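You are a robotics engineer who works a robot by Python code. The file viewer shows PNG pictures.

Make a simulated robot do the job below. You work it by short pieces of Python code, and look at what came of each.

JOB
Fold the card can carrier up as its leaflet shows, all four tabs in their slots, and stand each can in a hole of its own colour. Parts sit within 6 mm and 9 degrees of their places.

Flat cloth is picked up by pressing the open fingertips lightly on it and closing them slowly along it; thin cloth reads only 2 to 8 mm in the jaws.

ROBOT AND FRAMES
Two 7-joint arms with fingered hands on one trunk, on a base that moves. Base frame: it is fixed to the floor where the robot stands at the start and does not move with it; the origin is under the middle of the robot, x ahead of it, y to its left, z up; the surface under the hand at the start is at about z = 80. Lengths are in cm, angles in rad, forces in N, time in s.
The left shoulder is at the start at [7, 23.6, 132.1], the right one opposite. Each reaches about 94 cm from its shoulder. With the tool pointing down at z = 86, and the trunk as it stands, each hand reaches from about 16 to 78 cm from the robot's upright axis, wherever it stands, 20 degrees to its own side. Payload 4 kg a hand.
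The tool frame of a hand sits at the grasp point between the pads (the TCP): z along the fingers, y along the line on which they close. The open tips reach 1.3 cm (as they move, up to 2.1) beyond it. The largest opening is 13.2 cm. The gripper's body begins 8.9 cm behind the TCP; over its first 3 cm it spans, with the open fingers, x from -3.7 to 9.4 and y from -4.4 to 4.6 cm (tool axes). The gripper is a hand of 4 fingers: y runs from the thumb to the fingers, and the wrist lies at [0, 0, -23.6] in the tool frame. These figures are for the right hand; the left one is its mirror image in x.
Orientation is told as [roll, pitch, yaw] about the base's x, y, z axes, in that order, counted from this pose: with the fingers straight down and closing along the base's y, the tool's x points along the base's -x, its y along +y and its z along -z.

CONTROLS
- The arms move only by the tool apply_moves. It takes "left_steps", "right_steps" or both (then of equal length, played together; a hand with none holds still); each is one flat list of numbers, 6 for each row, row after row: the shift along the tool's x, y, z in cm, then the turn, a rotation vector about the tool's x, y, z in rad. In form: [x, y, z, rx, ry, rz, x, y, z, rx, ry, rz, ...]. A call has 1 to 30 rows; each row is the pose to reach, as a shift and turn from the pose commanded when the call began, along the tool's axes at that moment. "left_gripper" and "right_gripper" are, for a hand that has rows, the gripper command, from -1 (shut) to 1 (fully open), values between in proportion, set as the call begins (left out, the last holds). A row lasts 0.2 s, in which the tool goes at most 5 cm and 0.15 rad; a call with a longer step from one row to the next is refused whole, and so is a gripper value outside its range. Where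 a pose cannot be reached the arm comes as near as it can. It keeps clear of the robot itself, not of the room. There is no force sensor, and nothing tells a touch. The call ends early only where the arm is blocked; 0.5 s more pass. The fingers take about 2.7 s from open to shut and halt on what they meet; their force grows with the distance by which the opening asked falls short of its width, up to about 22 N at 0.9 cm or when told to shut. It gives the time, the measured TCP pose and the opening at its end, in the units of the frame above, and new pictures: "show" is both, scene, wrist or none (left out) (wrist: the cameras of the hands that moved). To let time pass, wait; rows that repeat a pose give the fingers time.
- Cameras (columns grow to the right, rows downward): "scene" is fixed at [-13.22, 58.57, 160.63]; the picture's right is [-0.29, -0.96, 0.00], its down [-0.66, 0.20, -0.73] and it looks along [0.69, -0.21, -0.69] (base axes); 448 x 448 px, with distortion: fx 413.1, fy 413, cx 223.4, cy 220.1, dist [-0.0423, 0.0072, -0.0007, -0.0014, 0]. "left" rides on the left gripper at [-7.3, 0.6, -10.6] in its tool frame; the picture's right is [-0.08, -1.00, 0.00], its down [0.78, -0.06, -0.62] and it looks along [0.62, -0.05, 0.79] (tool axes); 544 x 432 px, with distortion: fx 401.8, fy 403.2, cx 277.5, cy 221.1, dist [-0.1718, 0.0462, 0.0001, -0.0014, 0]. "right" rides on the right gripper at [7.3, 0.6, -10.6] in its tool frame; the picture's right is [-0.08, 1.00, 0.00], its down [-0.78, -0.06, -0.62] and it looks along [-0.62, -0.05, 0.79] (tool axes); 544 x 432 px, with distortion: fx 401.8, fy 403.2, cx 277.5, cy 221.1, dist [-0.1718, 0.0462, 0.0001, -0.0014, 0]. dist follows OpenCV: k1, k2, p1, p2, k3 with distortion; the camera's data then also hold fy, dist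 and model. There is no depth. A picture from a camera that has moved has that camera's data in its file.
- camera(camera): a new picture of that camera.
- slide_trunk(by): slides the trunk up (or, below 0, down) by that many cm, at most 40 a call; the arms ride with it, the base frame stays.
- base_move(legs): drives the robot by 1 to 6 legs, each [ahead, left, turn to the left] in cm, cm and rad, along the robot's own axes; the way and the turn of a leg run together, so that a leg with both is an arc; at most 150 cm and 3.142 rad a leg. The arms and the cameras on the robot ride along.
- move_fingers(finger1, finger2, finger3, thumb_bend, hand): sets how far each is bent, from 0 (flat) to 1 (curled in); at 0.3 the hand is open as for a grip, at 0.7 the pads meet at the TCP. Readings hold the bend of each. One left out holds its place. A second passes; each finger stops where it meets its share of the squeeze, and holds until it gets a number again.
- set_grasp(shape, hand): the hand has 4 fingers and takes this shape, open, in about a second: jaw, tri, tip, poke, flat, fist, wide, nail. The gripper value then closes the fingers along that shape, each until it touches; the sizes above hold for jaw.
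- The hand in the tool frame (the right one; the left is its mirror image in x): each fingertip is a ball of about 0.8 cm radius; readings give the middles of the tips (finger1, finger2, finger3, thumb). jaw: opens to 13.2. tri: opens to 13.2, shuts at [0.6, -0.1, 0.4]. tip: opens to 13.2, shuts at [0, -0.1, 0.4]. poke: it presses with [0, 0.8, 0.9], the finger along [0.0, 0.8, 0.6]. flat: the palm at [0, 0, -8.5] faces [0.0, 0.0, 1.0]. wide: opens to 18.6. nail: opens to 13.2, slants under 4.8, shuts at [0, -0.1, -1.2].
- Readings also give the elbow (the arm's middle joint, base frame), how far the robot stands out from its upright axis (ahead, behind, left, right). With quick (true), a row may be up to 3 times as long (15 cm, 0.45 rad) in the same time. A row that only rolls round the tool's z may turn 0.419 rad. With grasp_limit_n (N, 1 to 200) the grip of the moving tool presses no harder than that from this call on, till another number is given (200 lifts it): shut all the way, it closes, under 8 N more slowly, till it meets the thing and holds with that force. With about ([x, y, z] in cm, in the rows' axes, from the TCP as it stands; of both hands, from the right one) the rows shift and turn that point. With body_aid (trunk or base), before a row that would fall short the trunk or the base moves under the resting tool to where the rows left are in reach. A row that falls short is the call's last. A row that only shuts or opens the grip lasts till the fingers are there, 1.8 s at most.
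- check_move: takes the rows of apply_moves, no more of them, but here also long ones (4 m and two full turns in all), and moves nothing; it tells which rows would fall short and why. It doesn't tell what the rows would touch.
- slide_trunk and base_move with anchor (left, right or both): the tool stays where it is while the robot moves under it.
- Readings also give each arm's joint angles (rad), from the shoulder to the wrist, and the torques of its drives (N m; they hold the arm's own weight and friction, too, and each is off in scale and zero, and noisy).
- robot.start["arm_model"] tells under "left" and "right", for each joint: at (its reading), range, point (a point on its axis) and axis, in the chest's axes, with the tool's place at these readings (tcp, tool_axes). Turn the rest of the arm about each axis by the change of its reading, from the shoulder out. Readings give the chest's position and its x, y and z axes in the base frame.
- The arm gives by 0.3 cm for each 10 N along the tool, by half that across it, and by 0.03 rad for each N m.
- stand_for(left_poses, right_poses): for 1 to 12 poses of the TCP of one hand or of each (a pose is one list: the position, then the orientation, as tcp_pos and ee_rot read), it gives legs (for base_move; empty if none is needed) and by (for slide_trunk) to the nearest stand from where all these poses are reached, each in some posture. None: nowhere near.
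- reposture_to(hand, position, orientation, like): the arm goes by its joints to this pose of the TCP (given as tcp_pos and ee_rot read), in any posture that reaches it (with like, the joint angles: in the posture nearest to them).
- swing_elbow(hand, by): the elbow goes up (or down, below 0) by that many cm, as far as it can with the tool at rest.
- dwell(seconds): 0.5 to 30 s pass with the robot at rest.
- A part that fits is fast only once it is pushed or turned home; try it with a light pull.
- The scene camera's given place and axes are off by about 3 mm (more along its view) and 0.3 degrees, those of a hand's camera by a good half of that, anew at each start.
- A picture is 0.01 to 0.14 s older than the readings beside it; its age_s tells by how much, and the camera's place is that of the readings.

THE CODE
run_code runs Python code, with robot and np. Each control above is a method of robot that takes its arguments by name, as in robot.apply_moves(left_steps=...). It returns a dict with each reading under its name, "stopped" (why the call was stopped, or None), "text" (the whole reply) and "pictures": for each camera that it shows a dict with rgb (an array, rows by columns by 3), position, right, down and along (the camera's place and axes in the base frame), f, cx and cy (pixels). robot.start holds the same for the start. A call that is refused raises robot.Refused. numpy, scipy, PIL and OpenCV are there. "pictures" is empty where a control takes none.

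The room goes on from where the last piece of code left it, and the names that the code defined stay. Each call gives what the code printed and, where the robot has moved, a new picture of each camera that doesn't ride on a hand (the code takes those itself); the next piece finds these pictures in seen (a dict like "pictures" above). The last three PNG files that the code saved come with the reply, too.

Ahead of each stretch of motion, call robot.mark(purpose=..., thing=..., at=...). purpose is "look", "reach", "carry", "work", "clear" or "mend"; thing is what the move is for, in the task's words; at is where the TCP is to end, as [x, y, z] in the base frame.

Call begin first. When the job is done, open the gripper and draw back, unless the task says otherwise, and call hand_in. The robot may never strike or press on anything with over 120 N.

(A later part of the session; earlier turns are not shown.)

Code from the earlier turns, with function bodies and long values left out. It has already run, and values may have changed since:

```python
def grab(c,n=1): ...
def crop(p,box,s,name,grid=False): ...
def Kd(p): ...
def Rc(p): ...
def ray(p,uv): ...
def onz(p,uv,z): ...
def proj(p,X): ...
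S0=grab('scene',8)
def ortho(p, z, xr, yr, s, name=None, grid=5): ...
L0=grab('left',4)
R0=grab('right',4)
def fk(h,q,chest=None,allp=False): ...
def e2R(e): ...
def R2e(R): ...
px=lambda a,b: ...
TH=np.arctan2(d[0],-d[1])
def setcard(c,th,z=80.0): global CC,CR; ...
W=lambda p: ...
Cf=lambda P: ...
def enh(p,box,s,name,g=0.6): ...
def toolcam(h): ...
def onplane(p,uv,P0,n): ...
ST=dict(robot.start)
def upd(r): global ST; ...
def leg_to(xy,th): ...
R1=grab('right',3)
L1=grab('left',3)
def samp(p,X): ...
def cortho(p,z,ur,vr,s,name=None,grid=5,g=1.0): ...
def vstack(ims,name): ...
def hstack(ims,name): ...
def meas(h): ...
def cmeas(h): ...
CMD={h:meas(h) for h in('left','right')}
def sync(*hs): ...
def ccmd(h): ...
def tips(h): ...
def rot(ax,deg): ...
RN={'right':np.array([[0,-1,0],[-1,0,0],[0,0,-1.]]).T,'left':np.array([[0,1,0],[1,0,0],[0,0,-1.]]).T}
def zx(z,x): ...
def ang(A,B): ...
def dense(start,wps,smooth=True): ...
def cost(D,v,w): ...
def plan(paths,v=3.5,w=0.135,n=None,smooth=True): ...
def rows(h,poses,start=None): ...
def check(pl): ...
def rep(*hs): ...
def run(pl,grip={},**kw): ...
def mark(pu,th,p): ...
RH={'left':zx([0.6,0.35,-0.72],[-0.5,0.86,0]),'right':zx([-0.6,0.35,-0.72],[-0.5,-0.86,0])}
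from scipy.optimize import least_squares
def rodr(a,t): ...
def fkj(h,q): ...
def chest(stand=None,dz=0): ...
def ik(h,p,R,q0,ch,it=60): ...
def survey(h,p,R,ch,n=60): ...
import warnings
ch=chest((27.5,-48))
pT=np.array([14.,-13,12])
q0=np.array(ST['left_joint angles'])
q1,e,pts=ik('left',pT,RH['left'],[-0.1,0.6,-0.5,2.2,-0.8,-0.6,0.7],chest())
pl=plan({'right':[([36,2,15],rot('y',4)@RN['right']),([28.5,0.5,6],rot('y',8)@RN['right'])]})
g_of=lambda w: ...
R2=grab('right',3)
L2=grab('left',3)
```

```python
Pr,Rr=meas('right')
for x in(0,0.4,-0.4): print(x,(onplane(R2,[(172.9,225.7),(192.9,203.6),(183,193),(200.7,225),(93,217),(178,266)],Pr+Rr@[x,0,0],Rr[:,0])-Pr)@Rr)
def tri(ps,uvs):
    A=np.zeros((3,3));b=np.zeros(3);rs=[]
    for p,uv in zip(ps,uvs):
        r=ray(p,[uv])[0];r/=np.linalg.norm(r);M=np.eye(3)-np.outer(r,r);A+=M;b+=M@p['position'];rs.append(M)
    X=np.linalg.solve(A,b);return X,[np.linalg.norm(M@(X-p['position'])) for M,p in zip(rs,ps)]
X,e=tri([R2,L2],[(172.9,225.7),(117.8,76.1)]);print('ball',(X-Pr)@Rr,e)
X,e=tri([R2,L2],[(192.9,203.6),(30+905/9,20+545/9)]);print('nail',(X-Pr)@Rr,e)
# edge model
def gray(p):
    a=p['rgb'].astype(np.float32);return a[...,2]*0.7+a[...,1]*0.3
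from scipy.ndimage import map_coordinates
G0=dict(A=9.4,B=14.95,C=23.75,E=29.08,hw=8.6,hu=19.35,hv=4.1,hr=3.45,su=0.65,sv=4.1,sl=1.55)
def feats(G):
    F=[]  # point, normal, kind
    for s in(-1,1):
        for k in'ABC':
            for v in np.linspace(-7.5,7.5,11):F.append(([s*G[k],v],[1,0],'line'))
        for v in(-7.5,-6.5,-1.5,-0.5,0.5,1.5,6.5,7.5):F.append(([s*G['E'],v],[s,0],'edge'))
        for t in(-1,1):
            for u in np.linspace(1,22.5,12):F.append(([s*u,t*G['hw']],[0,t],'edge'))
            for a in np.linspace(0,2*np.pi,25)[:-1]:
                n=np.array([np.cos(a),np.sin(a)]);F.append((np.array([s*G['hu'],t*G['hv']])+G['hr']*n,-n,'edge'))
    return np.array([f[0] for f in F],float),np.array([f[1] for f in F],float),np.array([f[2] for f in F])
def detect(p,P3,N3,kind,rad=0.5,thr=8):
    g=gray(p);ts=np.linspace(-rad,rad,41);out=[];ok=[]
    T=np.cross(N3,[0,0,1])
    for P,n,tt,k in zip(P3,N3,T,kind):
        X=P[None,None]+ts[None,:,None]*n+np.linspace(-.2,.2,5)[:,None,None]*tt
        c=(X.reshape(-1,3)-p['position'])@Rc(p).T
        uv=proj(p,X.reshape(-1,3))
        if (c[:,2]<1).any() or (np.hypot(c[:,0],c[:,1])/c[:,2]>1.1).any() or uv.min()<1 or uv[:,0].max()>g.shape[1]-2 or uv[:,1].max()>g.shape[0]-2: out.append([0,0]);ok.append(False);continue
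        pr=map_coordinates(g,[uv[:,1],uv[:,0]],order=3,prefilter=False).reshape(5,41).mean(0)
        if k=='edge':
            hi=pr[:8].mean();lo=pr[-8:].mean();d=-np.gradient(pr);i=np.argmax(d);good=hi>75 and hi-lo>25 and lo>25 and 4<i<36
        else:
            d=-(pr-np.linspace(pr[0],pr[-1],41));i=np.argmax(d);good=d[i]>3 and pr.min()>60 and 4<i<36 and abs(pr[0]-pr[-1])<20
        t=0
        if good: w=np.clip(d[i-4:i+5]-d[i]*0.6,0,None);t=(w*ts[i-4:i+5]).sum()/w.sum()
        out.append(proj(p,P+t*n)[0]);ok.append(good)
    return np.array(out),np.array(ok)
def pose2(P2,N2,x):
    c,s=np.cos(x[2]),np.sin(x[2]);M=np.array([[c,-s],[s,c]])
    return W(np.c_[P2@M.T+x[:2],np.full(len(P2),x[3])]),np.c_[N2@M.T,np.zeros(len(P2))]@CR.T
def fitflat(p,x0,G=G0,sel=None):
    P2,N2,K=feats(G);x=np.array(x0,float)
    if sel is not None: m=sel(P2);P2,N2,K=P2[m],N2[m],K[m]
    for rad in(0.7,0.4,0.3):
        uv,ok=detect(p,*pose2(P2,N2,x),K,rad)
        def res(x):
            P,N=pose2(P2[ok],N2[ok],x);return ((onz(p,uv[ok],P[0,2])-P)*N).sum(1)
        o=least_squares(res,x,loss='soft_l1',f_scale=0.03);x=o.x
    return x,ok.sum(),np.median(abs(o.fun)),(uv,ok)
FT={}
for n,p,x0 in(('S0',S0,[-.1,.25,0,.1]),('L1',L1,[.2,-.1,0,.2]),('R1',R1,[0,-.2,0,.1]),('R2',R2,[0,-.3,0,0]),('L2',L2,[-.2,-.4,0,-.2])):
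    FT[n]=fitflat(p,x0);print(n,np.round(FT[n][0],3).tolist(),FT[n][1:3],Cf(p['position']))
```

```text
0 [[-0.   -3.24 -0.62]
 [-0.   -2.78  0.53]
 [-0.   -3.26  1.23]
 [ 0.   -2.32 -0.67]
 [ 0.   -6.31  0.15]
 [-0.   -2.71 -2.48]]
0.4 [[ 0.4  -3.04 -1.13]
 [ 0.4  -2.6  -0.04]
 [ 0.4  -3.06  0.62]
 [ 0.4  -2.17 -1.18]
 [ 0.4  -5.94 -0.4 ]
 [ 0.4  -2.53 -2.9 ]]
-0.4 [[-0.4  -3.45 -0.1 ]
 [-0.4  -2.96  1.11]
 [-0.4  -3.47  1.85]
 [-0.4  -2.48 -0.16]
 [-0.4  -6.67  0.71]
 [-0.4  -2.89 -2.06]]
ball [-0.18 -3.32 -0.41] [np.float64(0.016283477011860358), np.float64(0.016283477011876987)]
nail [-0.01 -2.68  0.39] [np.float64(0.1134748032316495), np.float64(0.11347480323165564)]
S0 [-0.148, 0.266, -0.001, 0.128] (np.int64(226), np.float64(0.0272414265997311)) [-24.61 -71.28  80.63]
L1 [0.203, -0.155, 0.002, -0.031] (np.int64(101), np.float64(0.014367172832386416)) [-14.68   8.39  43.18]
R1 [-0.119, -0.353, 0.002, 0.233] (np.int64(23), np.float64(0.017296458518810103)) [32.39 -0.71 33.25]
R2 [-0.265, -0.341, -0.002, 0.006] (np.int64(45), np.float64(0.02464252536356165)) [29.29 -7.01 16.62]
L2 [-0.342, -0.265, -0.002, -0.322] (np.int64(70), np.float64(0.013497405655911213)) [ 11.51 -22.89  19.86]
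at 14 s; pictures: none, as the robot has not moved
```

```python
setcard(W([-0.28,-0.3,0])[:2],TH)
def holdR(h,tilt=42,yaw=30):
    s=1 if h=='left' else -1
    return rot('z',-s*yaw)@rot('x',tilt)@RN[h]
print(holdR('left'),holdR('right'))
TIP=np.array([0,0,0.43])
for tilt,yaw in((42,30),(38,35),(35,40)):
    Rh=holdR('left',tilt,yaw);p=np.array([20.8,-7.8,0.9])-Rh@TIP
    print(tilt,yaw,survey('left',p,Rh,chest(),30))
    check(plan({'left':[(p+[0,0,1.5],Rh),(p,Rh)]}))
```

```text
[[ 0.37  0.87  0.33]
 [ 0.64 -0.5   0.58]
 [ 0.67  0.   -0.74]] [[ 0.37 -0.87 -0.33]
 [-0.64 -0.5   0.58]
 [-0.67  0.   -0.74]]
42 30 
    nat margin 0.37 q [ 0.77  0.84 -1.94  2.14  0.41 -0.94 -0.56] elbow [-19.78 -23.62  32.86] elbow-u range -20..-0
    flip margin 0.01 q [ 2.96  2.48  2.34  2.15  0.1  -0.87 -1.13] elbow [-15.4  -43.72  23.08] elbow-u range -15..-15
every row is in reach
left fingertips at the last pose, as now bent (base frame): [[51.7, 23.9, 82.1], [53.3, 23.3, 83.7], [54.9, 22.7, 85.2], [56.0, 23.4, 80.9]]
38 35 
    nat margin 0.36 q [-0.17  0.63 -0.67  2.15 -0.24 -0.93 -0.98] elbow [-14.87 -43.11  22.66] elbow-u range -21..14
    flip margin 0.01 q [ 2.95  2.53  2.49  2.15 -0.25 -0.93 -1.  ] elbow [-14.49 -43.55  22.47] elbow-u range -15..-14
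every row is in reach
left fingertips at the last pose, as now bent (base frame): [[51.8, 24.3, 82.4], [53.5, 23.5, 83.8], [55.1, 22.7, 85.3], [56.0, 23.4, 80.9]]
35 40 
    nat margin 0.38 q [-0.25  0.45 -0.42  2.13 -0.61 -0.98 -0.99] elbow [-10.05 -45.44  20.33] elbow-u range -21..17
every row is in reach
left fingertips at the last pose, as now bent (base frame): [[52.0, 24.6, 82.6], [53.6, 23.6, 84.0], [55.2, 22.6, 85.3], [56.0, 23.4, 80.9]]
at 14 s; pictures: scene
```

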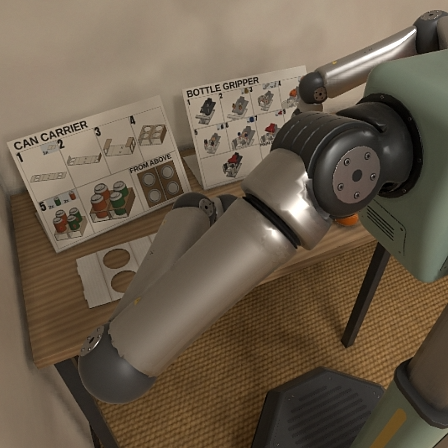

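```python
RHL=holdR('left',38,35)
def at(pt,R,off): return np.array(pt,float)-R@np.array(off,float)
NAIL=np.array([0,-2.7,0.42])
RLr=rot('y',7)@RN['right']
hp=np.array([20.9,-7.75,0.9])
pl=plan({'left':[(at(hp+[-1,-1.5,3.5],RHL,TIP),RHL),(at(hp+[0,0,0.7],RHL,TIP),RHL)],'right':[(at([29.8,0,0.8],RLr,NAIL),RLr)]})
mark('reach','right top panel and end flap',at([29.8,0,0.8],RLr,NAIL))
run(pl)
r=robot.camera(camera='right');print(r['text'])
R3=grab('right',3);L3=grab('left',3)
enh(R3,(0,0,544,432),2,'a.png',0.8);enh(L3,(0,0,544,432),2,'b.png',0.7)
print(proj(R3,W(tips('right'))),proj(L3,W(tips('left'))))
```

```text
left tcp [20.52 -7.95  2.04] err [-0.23  0.02  0.1 ] rerr [ 0.1  -0.13  0.12] elbow [-15.78 -42.75  23.44] w 0.0 q [-0.159, 0.66, -0.702, 2.18, -0.227, -0.941, -0.956]
   tips(tool) [[-2.29, 1.15, -3.31], [-0.03, 1.14, -3.3], [2.27, 1.13, -3.22], [-0.01, -0.01, 0.43]] tq [4.09, 4.5, 3.04, 8.69, 0.72, 0.58, 0.0]
right tcp [27.28 -0.14  1.78] err [ 0.1  -0.14  0.23] rerr [-0.   -0.07 -0.03] elbow [55.52 -6.37 45.58] w 4.1 q [1.422, 0.202, -1.991, 1.552, -0.998, -0.11, 1.33]
   tips(tool) [[2.32, 10.23, -1.35], [0.04, 2.87, -1.09], [-2.33, 10.3, -1.3], [-0.03, -3.07, -1.24]] tq [20.43, 1.61, 8.06, 2.18, 0.37, 0.24, -0.1]
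taken
[[630.73 136.07]
 [375.29 209.74]
 [575.03 255.29]
 [178.62 226.75]] [[237.68 201.58]
 [236.77 273.42]
 [236.52 326.01]
 [280.34 194.77]]
at 17 s; pictures: scene, a.png, b.png
```

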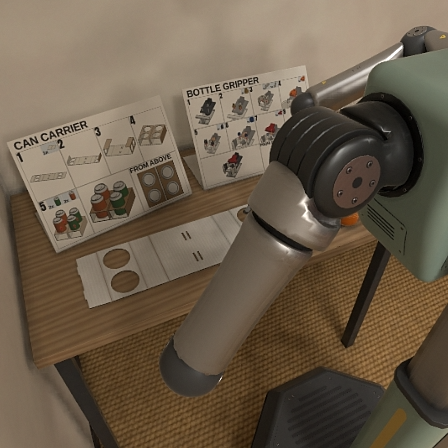

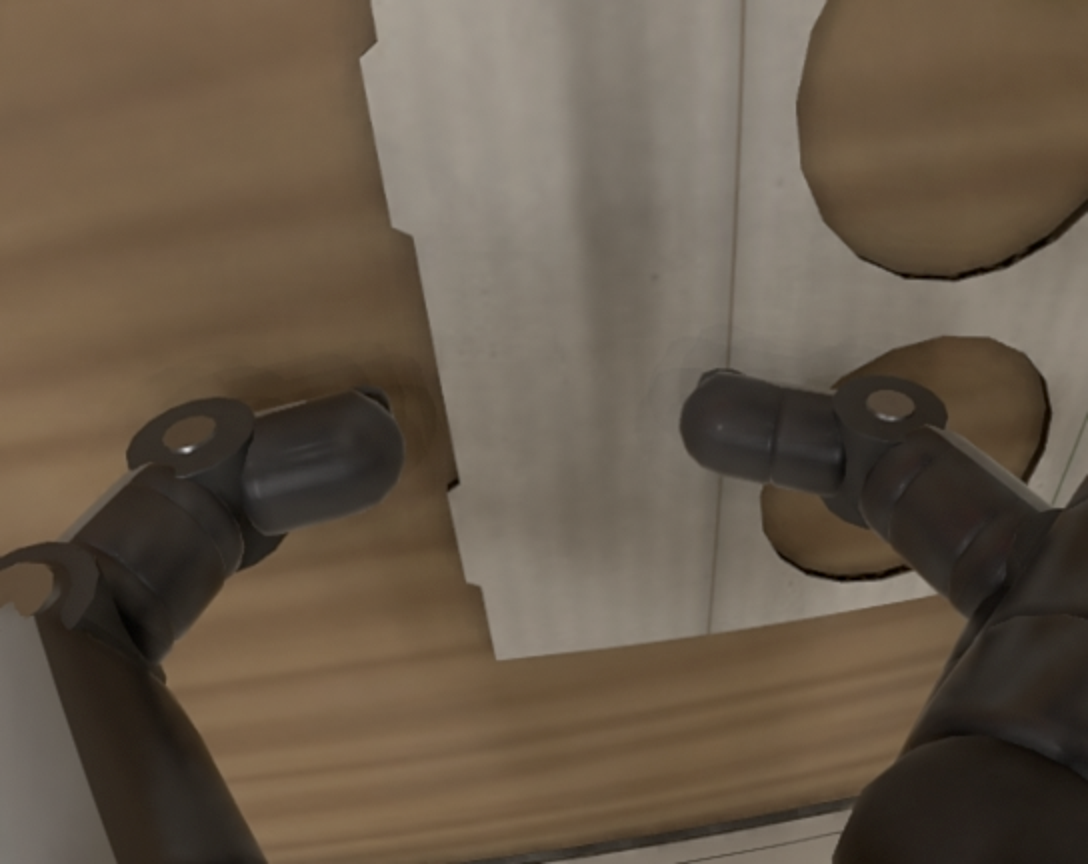

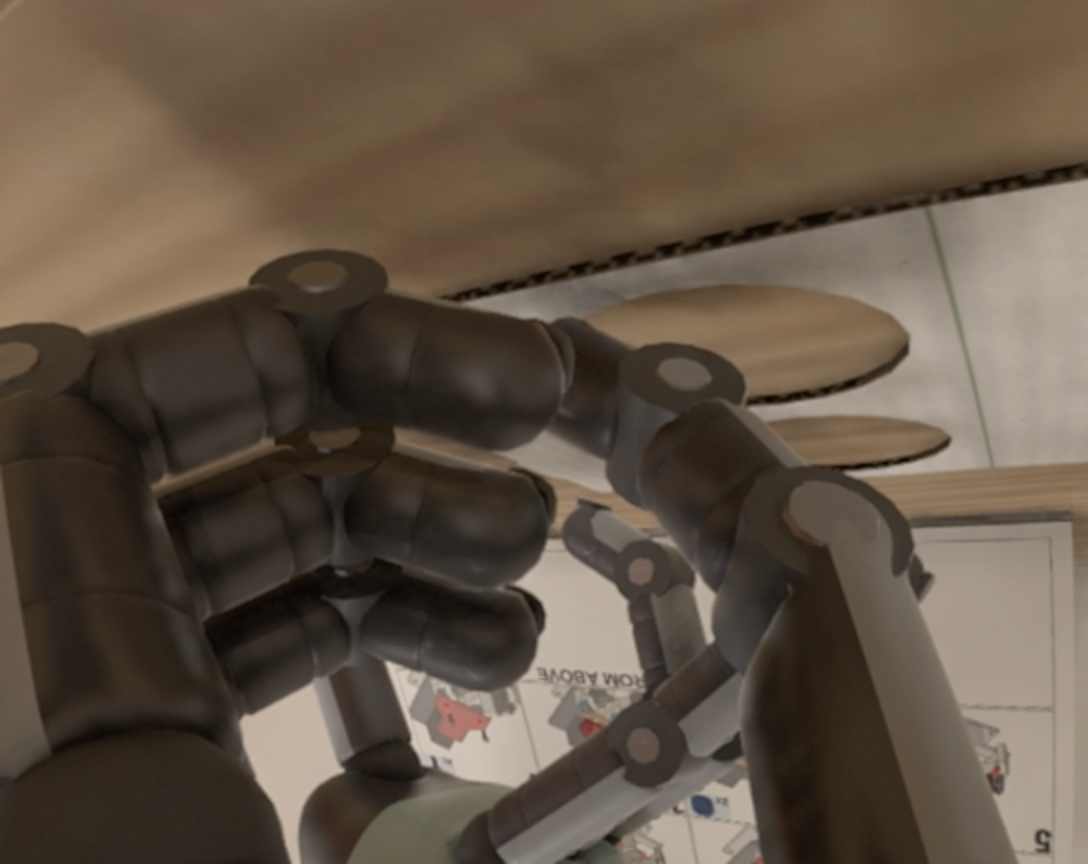

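```python
def mount(h):
    s=1 if h=='right' else -1
    return np.array([7.3*s,0.6,-10.6])
def tcp_from_cam(p,h,Rt): return p['position']-Rt@mount(h)
for h,p in(('right',R3),('left',L3)):
    P,R=meas(h);f=fk(h,ST[h+'_joint angles'],(np.array(ST['chest position']),np.array(ST['chest axes']).T))
    print(h,'cmd',Cf(CMD[h][0]),'meas',Cf(P),'cam',Cf(tcp_from_cam(p,h,R)),'fk',Cf(f[0]),'cam in tool',(p['position']-P)@R, Rc(p)@R)
print('R2 cam in tool',(R2['position']-Pr)@Rr,'R0',(R0['position']-np.array(robot.start['right_tcp_pos']))@e2R(robot.start['right_ee_rot']),'L0',(L0['position']-np.array(robot.start['left_tcp_pos']))@e2R(robot.start['left_ee_rot']))
def toolpic(p,h):
    R=meas(h)[1];q=dict(p);q['position']=mount(h);M=Rc(p)@R;q['right'],q['down'],q['along']=M;return q
T3=toolpic(R3,'right')
for x in(0,0.3): print(onplane(T3,[(174.5,226),(194.5,205),(201.8,226),(365,212),(349,190),(340.3,212)],[x,0,0],np.array([1.,0,0])))
print(proj(T3,ST['right_fingertips']))
for n,p,x0 in(('R3',R3,[0,0,0,0]),('L3',L3,[0,0,0,-.1])):
    FT[n]=fitflat(p,x0);print(n,np.round(FT[n][0],3).tolist(),FT[n][1:3],Cf(p['position']))
enh(L3,(270,235,370,310),10,'a.png',0.7)
enh(L3,(380,70,544,200),7,'b.png',0.7)
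```

```text
right cmd [27.17 -0.    1.55] meas [27.28 -0.14  1.78] cam [27.36 -0.13  1.81] fk [27.21 -0.54  1.82] cam in tool [  7.29   0.52 -10.64] [[-0.08  1.    0.  ]
 [-0.79 -0.06 -0.62]
 [-0.61 -0.05  0.79]]
left cmd [20.75 -7.97  1.94] meas [20.52 -7.95  2.04] cam [20.51 -8.09  1.93] fk [20.65 -8.35  2.08] cam in tool [ -7.47   0.67 -10.59] [[-0.08 -1.   -0.  ]
 [ 0.79 -0.06 -0.61]
 [ 0.61 -0.05  0.79]]
R2 cam in tool [  7.67   0.71 -10.51] R0 [  7.44   0.59 -10.61] L0 [ -7.34   0.46 -10.41]
[[ 0.   -3.12 -1.17]
 [ 0.   -2.67 -0.14]
 [ 0.   -2.26 -1.26]
 [ 0.    2.64 -1.06]
 [ 0.    2.33  0.15]
 [ 0.    1.91 -0.99]]
[[ 0.3  -2.97 -1.56]
 [ 0.3  -2.53 -0.57]
 [ 0.3  -2.14 -1.64]
 [ 0.3   2.56 -1.45]
 [ 0.3   2.26 -0.29]
 [ 0.3   1.86 -1.38]]
[[628.89 137.14]
 [372.76 210.97]
 [573.4  256.42]
 [175.88 227.98]]
R3 [0.213, 0.206, -0.002, 0.181] (np.int64(37), np.float64(0.01424577319786913)) [28.04 -7.43 12.4 ]
L3 [-0.276, 0.424, 0.001, -0.039] (np.int64(33), np.float64(0.023872023938956568)) [ 13.97 -18.51   5.75]
at 17 s; pictures: a.png, b.png
```

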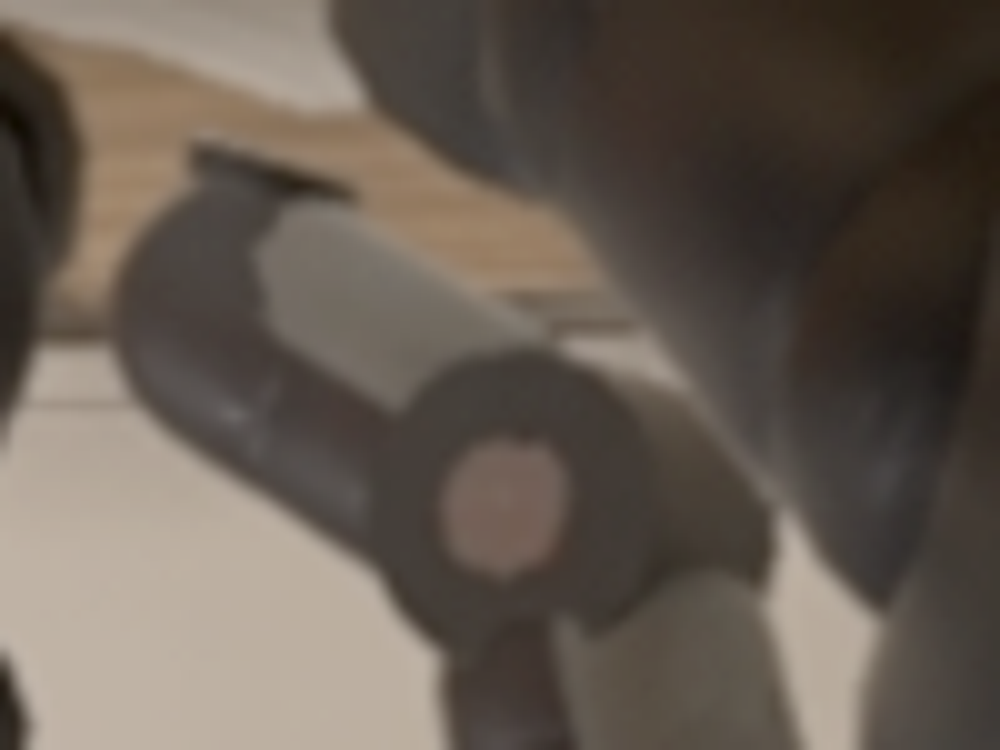

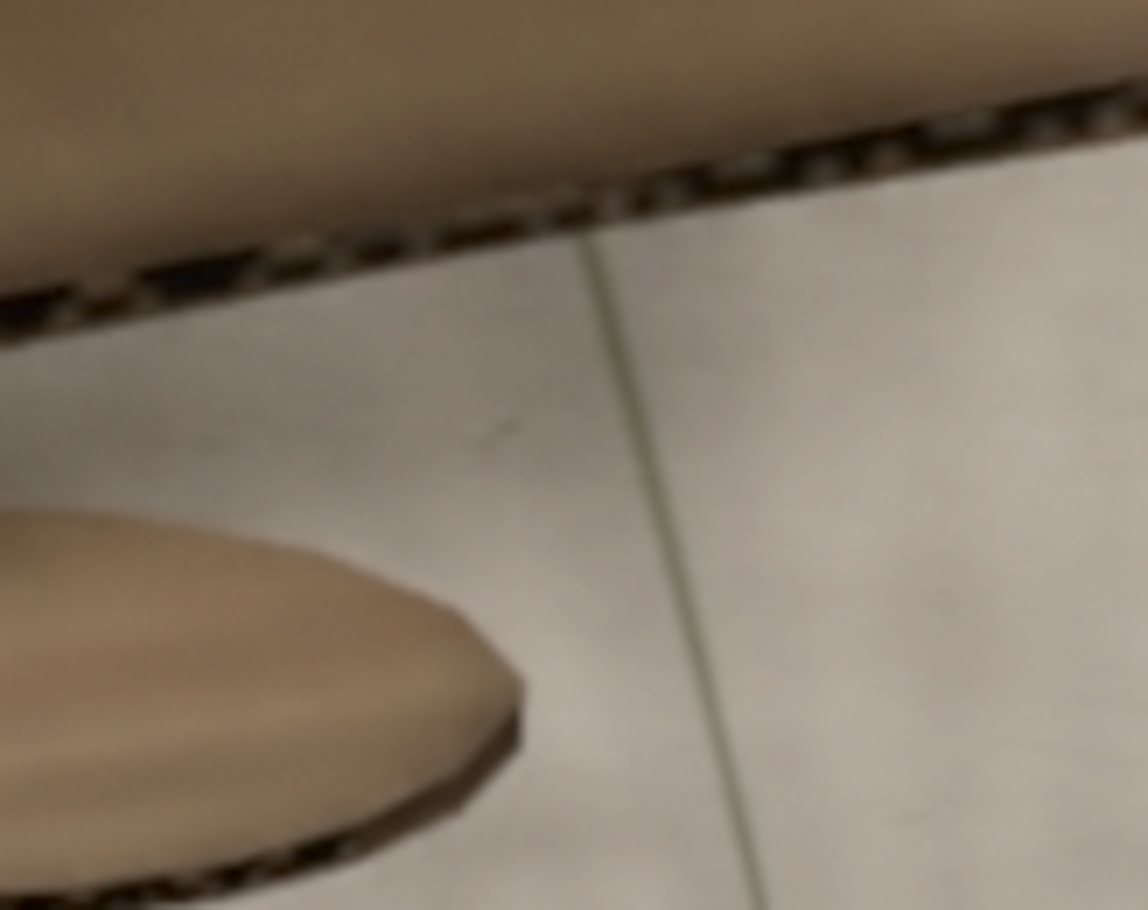

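```python
def shiftcmd(h,d): CMD[h]=(CMD[h][0]+CR@np.array(d,float),CMD[h][1])
shiftcmd('right',[0.05,-0.09,0.15]);shiftcmd('left',[-0.1,-0.05,0.04])
NAIL=np.array([0,-2.67,-0.1])
def force(h,tq0):
    ch=chest();P,O,pts,J=fkj(h,ST[h+'_joint angles']);Jv=(ch[1]@J[:3])/100
    return -np.linalg.lstsq(Jv.T,np.array(ST[h+'_joint torques'])-tq0,rcond=None)[0]
TQ={h:np.array(ST[h+'_joint torques']) for h in('left','right')}
mark('work','hold right top panel, nail at the flap end',at([29.7,0,-0.3],RLr,NAIL))
pl=plan({'left':[(at([20.9,-7.65,0.75],RHL,TIP),RHL)],'right':[(at([29.7,0,-0.3],RLr,NAIL),RLr)]},n=3)
run(pl)
for h in TQ: print(h,'F',force(h,TQ[h]))
R4=grab('right',3);L4=grab('left',3)
enh(R4,(0,0,544,432),2,'a.png',0.8);enh(L4,(0,0,544,432),2,'b.png',0.7)
```

```text
left tcp [20.8  -7.75  1.57] err [0.05 0.12 0.48] rerr [ 0.5  -0.46  0.26] elbow [-15.67 -42.26  23.25] w 0.0 q [-0.155, 0.654, -0.71, 2.164, -0.204, -0.927, -0.974]
   tips(tool) [[-2.29, 1.15, -3.31], [-0.03, 1.14, -3.3], [2.27, 1.13, -3.22], [0.0, 0.21, 0.33]] tq [1.31, 4.11, 0.39, 4.48, -0.62, 0.08, 0.07]
right tcp [26.94 -0.09 -0.02] err [-0.1  -0.09  0.05] rerr [ 0.06 -0.18  0.09] elbow [54.57 -6.87 44.34] w 4.11 q [1.391, 0.182, -2.004, 1.501, -0.977, -0.117, 1.304]
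   tips(tool) [[2.32, 10.23, -1.35], [0.04, 2.87, -1.09], [-2.33, 10.3, -1.3], [0.02, -3.18, -1.31]] tq [19.64, 0.42, 7.3, 1.44, 0.39, 0.43, -0.05]
left F [-5.01 -2.19 11.96]
right F [ 1.76 -1.03  4.04]
at 18 s; pictures: scene, a.png, b.png
```

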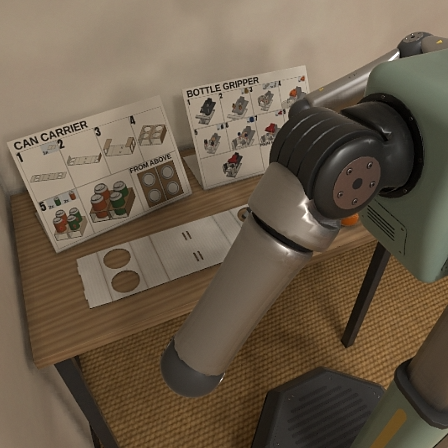

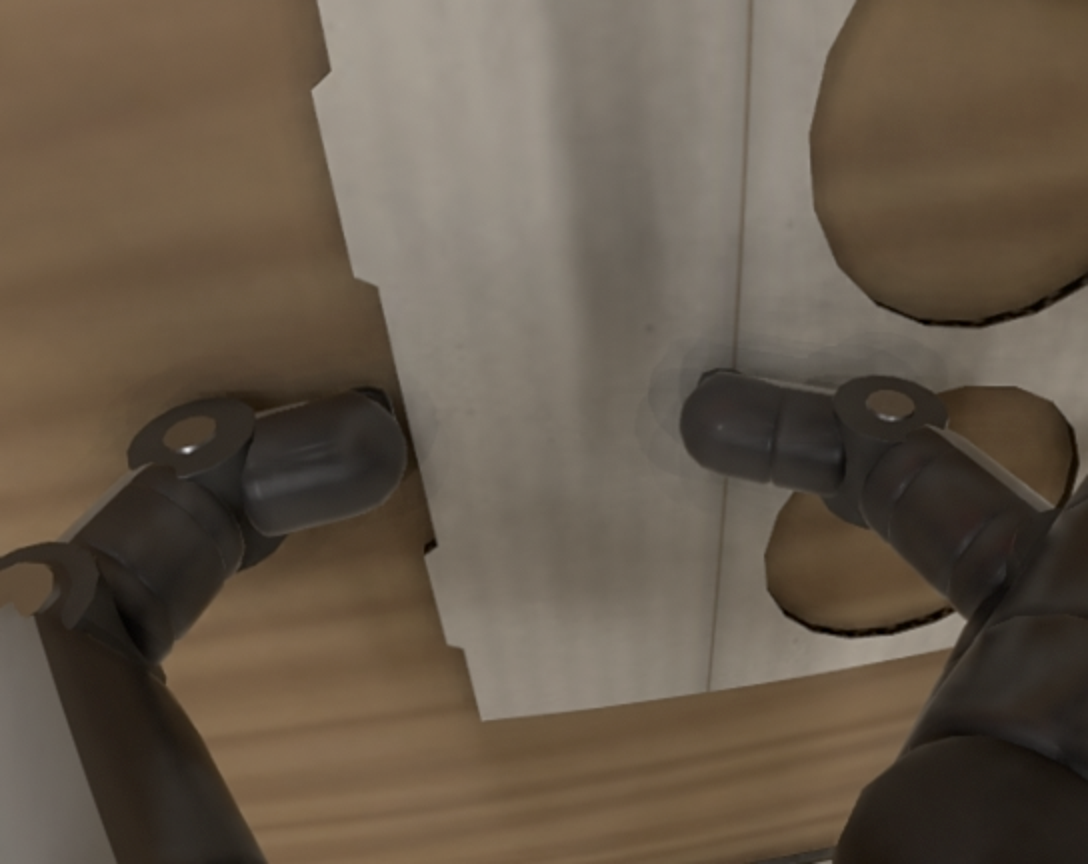

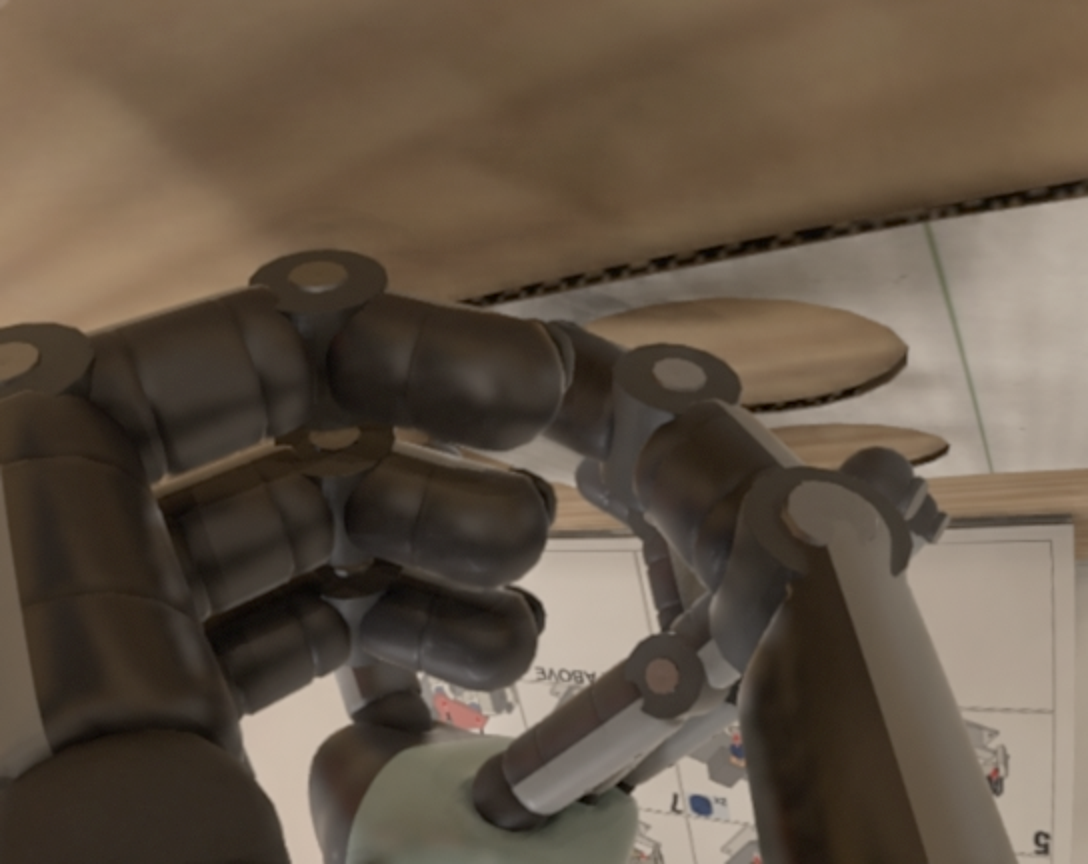

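```python
mark('work','fold right end flap',at([28.9,0,-0.32],RLr,NAIL))
run(plan({'right':[(at([28.9,0,-0.32],RLr,NAIL),RLr)]},n=4))
for h in TQ: print(h,'F',force(h,TQ[h]))
R5=grab('right',3);L5=grab('left',3)
hstack([enh(R4,(100,100,300,380),3,'a.png',0.8),enh(R5,(100,100,300,380),3,'a.png',0.8)],'a.png');enh(L5,(0,0,544,432),2,'b.png',0.7)
```

```text
right tcp [26.4   0.11  0.01] err [0.17 0.11 0.1 ] rerr [ 0.06 -0.53 -0.09] elbow [54.19 -6.74 44.18] w 4.18 q [1.388, 0.162, -2.0, 1.48, -0.986, -0.113, 1.307]
   tips(tool) [[2.32, 10.23, -1.35], [0.04, 2.87, -1.09], [-2.33, 10.3, -1.3], [0.01, -3.1, -1.26]] tq [18.76, -1.33, 8.53, 1.61, 1.57, 0.37, -0.08]
left F [-6.95 -5.34 14.81]
right F [ 6.17 -2.    7.12]
at 19 s; pictures: scene, a.png, b.png
```

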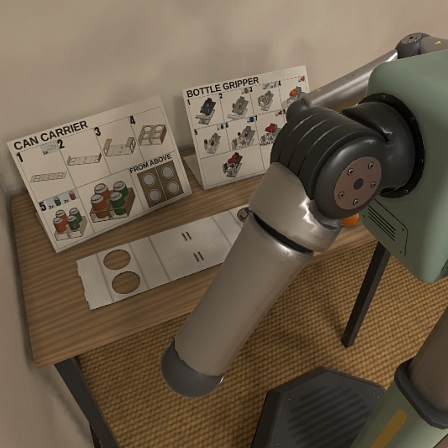

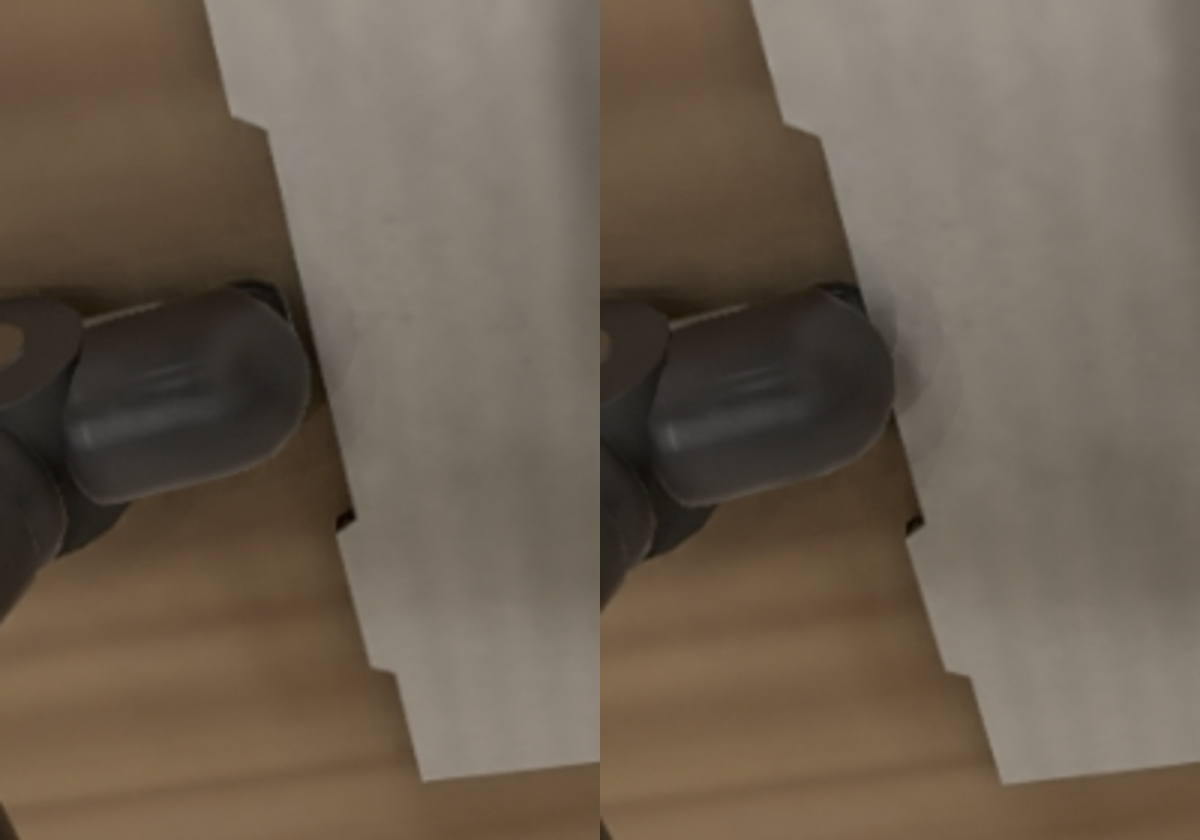

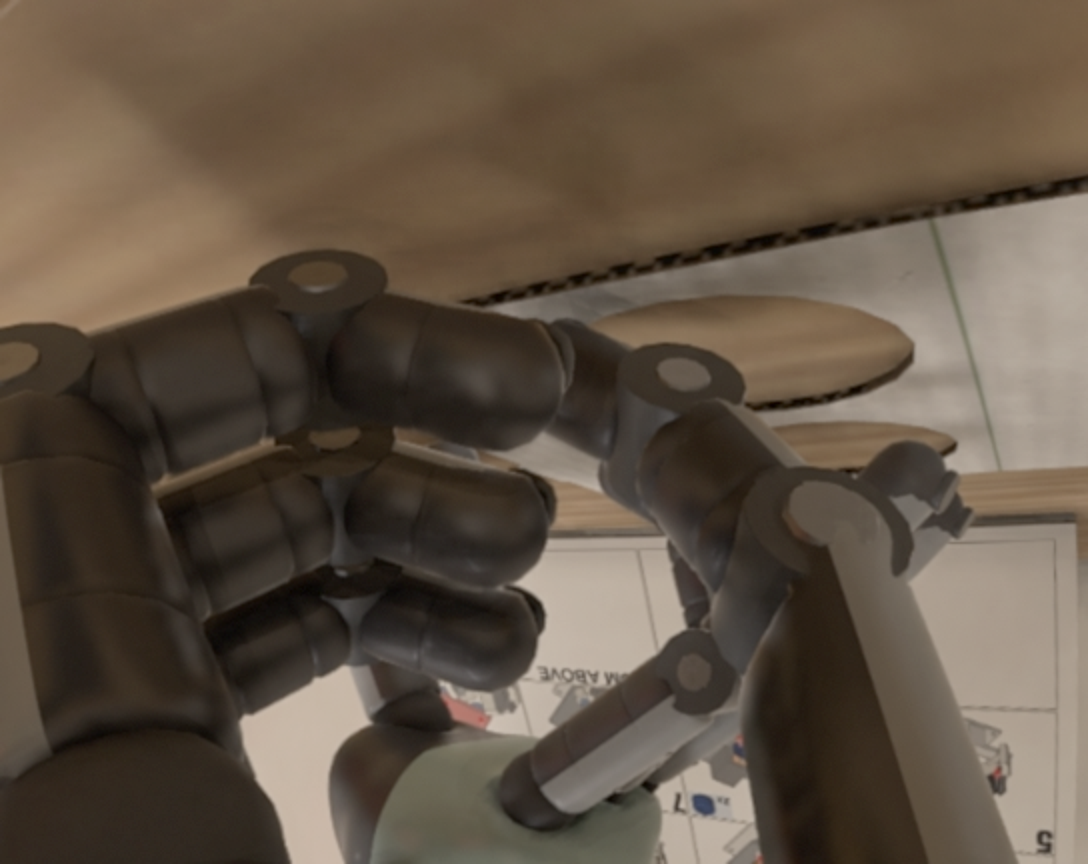

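```python
def arcpt(c,r,deg,v=0,s=1): a=np.radians(deg);return np.array([s*(c[0]+r*np.cos(a)),v,c[1]+r*np.sin(a)])
wp=[(at(arcpt((23.7,-0.2),5.17,d),RLr,NAIL),RLr) for d in(2,5,9,14,19,22)]
mark('work','fold right end flap',wp[-1][0])
run({'right':wp})
for h in TQ: print(h,'F',force(h,TQ[h]))
R6=grab('right',2);L6=grab('left',2)
enh(R6,(0,0,544,432),2,'a.png',0.8);enh(L6,(0,0,544,432),2,'b.png',0.7)
```

```text
right tcp [25.82 -0.12  1.96] err [-0.01 -0.12 -0.  ] rerr [ 0.06 -0.07  0.03] elbow [54.4  -6.65 45.08] w 4.05 q [1.414, 0.168, -1.972, 1.517, -1.016, -0.106, 1.333]
   tips(tool) [[2.32, 10.23, -1.35], [0.04, 2.87, -1.09], [-2.33, 10.3, -1.3], [0.05, -3.03, -1.36]] tq [20.89, 0.74, 8.4, 1.63, 0.23, 0.36, -0.01]
left F [-3.24 -3.55 14.22]
right F [ 1.02 -0.68  0.06]
at 21 s; pictures: scene, a.png, b.png
```

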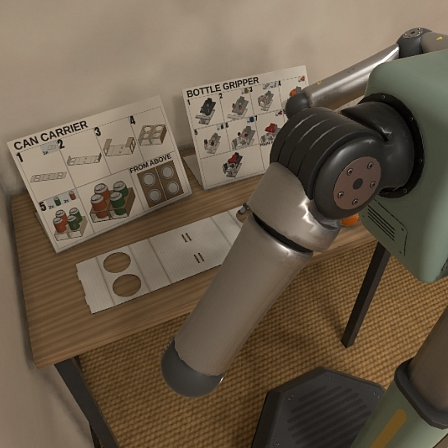

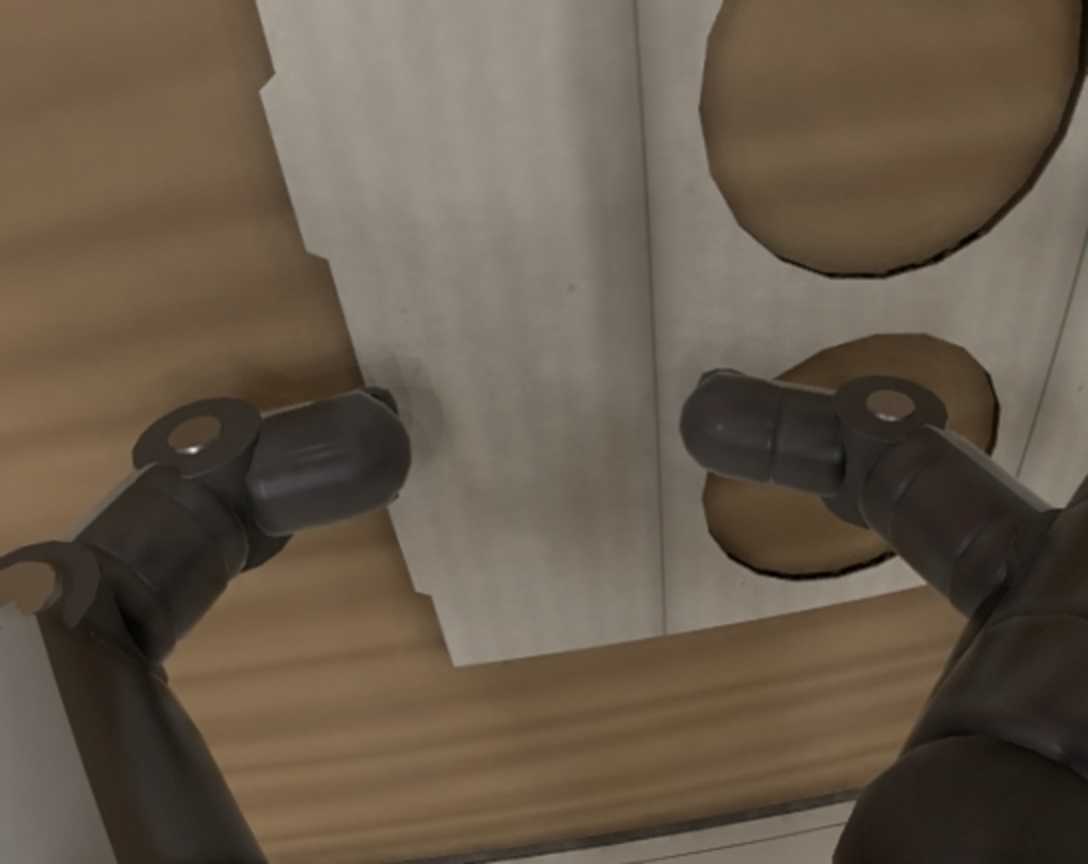

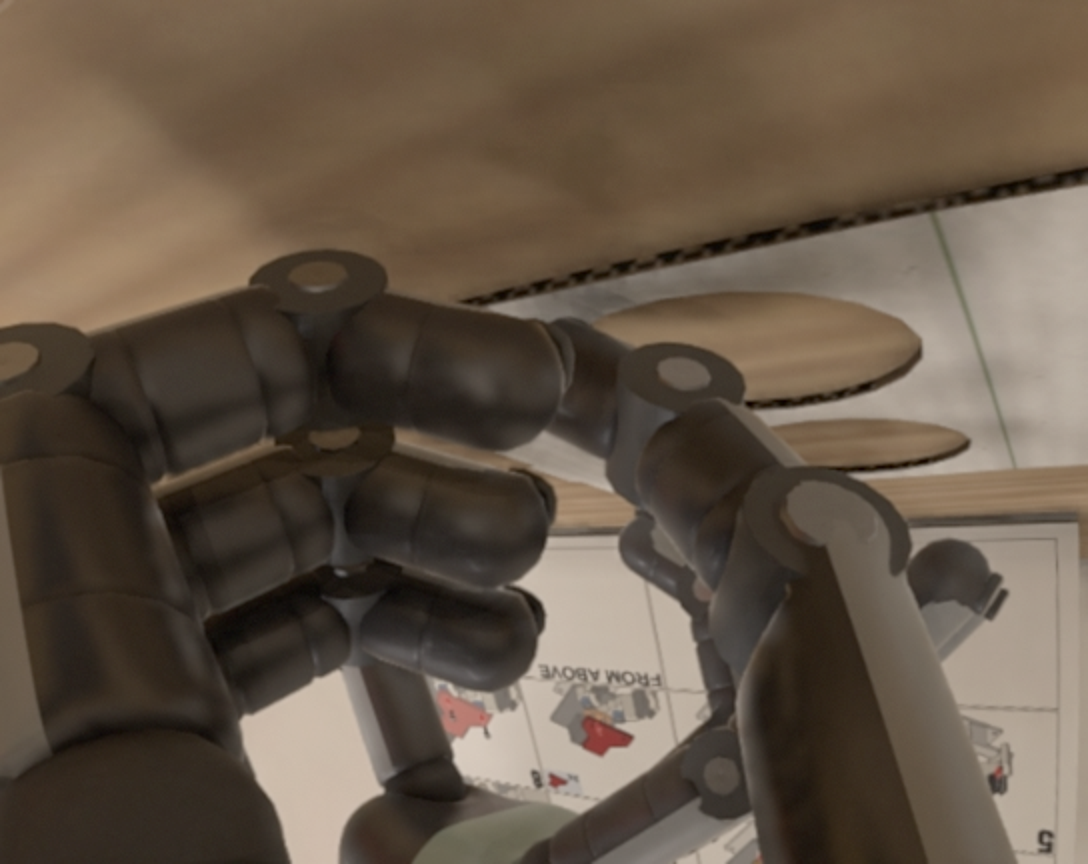

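```python
def cmdpic(p,h,wt=0.75):
    q=dict(p);P,R=CMD[h];q['position']=wt*(P+R@mount(h))+(1-wt)*p['position'];return q
R6c=cmdpic(R6,'right');S6=grab('scene',4)
for n,p,x0 in(('S6',S6,[0,-.5,0.03,.1]),('R6',R6c,[0,0,0.02,0.1]),('R5',R5,[0,0,0.01,0.1]),('R4',R4,[0,0,0.0,0.1])):
    FT[n]=fitflat(p,x0,sel=lambda P:(P[:,0]<24));print(n,np.round(FT[n][0],3).tolist(),FT[n][1:3])
hstack([cortho(p,0.1,(20,32),(-4,10),40,grid=1,g=0.8) for p in(R3,R5,R6c)],'a.png')
cortho(S6,0.1,(-32,32),(-12,12),20,'b.png')
```

```text
S6 [0.023, -0.108, 0.034, 0.122] (np.int64(146), np.float64(0.025525322549272002))
R6 [0.085, -0.524, 0.035, 0.148] (np.int64(29), np.float64(0.023229356598177937))
R5 [0.234, -0.102, 0.01, 0.101] (np.int64(22), np.float64(0.013544052419502052))
R4 [0.224, 0.188, -0.003, 0.171] (np.int64(23), np.float64(0.0049012654473846555))
at 21 s; pictures: a.png, b.png
```

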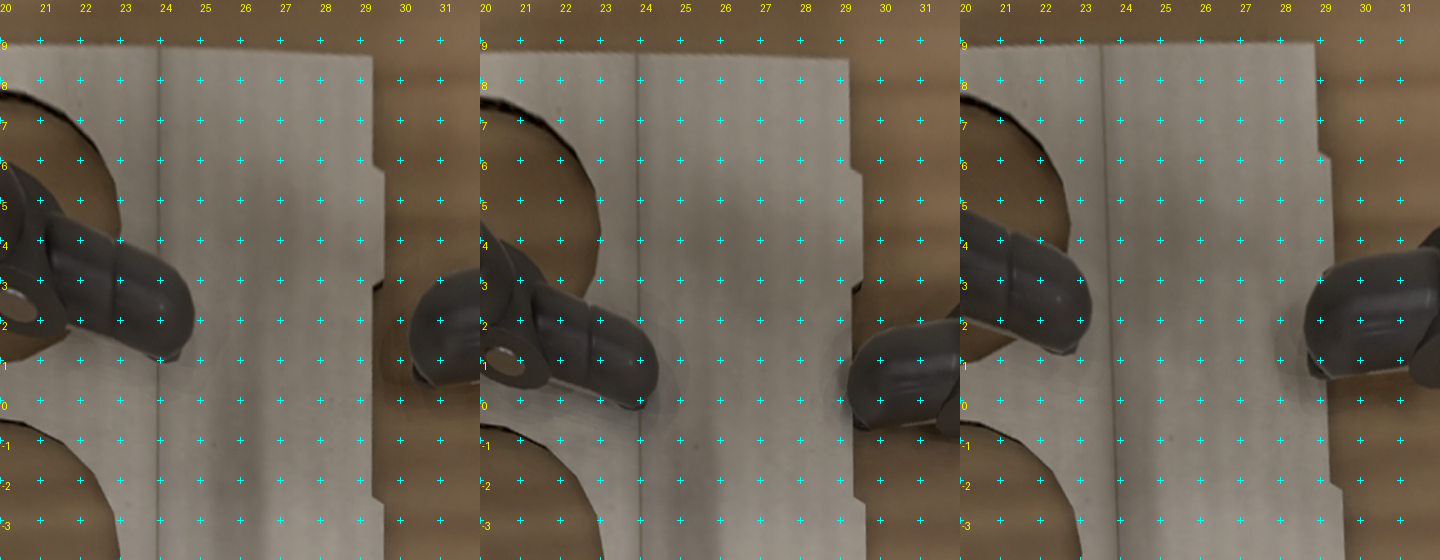

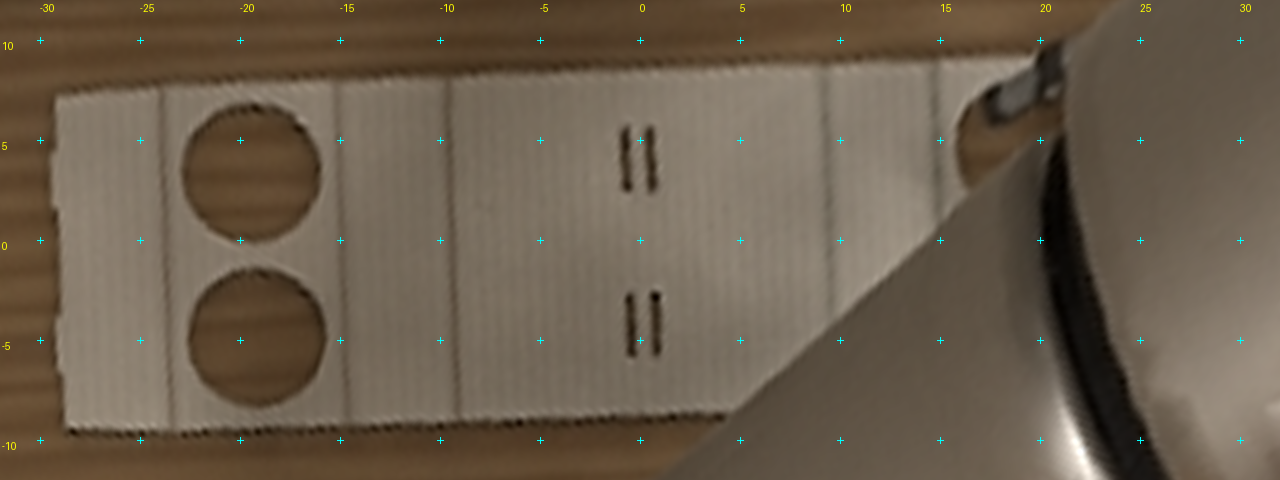

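```python
def reframe(x):
    global TH
    c=W([x[0],x[1],x[3]]);TH+=x[2];setcard(c[:2],TH,c[2])
reframe([0.05,-0.5,0.036,0.12])
RH2={h:holdR(h,38,0) for h in('left','right')}
pA=np.array([15,-9,3.2])
pl=plan({'left':[(ccmd('left')[0]+[0,0,1.8],ccmd('left')[1]),(pA,RH2['left'])],'right':[(at([29.9,0,1.2],RLr,NAIL),RLr),(at([29.75,0,0.2],RLr,NAIL),RLr)]})
check(pl)
mark('mend','hold right top panel at two points',pA)
run(pl)
r=upd(robot.move_fingers(finger2=0.38,thumb_bend=0.38,hand='left'));rep('left');print(ST['left_bend'],tips('left'))
L7=grab('left',2);enh(L7,(0,0,544,432),2,'b.png',0.7)
```

```text
every row is in reach
left fingertips at the last pose, as now bent (base frame): [[50.5, 26.7, 84.5], [52.3, 27.1, 85.9], [54.1, 27.4, 87.3], [54.4, 28.6, 83.0]]
right fingertips at the last pose, as now bent (base frame): [[61.0, 27.9, 83.1], [64.6, 21.1, 81.9], [65.5, 28.8, 83.1], [65.7, 15.4, 81.4]]
left tcp [15.05 -9.03  3.11] err [ 0.05 -0.03 -0.09] rerr [ 0.22 -0.23 -0.17] elbow [ -9.48 -42.41  18.98] w 0.0 q [-0.133, 0.424, -1.079, 2.178, 1.365, -1.03, -1.812]
   tips(tool) [[-2.29, 1.15, -3.31], [-0.03, 1.14, -3.3], [2.27, 1.13, -3.22], [0.09, -0.07, 0.45]] tq [3.45, 0.47, 1.59, 8.13, -0.13, 0.54, 0.0]
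right tcp [27.12 -0.03  0.47] err [ 0.03 -0.03  0.04] rerr [-0.23 -0.07 -0.26] elbow [54.68 -8.1  45.  ] w 4.06 q [1.398, 0.183, -1.991, 1.492, -0.993, -0.099, 1.264]
   tips(tool) [[2.32, 10.23, -1.35], [0.04, 2.87, -1.09], [-2.33, 10.3, -1.3], [0.05, -3.03, -1.36]] tq [20.86, 1.13, 8.01, 2.12, 0.28, 0.24, -0.03]
left tcp [15.06 -9.01  3.14] err [ 0.06 -0.01 -0.06] rerr [ 0.22 -0.14 -0.1 ] elbow [ -9.48 -42.41  18.98] w 4.65 q [-0.131, 0.424, -1.079, 2.178, 1.367, -1.03, -1.812]
   tips(tool) [[-2.29, 1.15, -3.31], [-0.01, 1.94, -1.95], [2.27, 1.13, -3.22], [0.03, -3.09, 0.58]] tq [3.2, 0.67, 1.2, 7.95, -0.28, 0.66, 0.08]
[0.81, 0.71, 0.81, 0.35] [[ 16.2  -12.86   4.33]
 [ 17.   -10.23   4.67]
 [ 16.18  -9.22   7.08]
 [ 11.98  -8.63   2.7 ]]
at 24 s; pictures: scene, b.png
```

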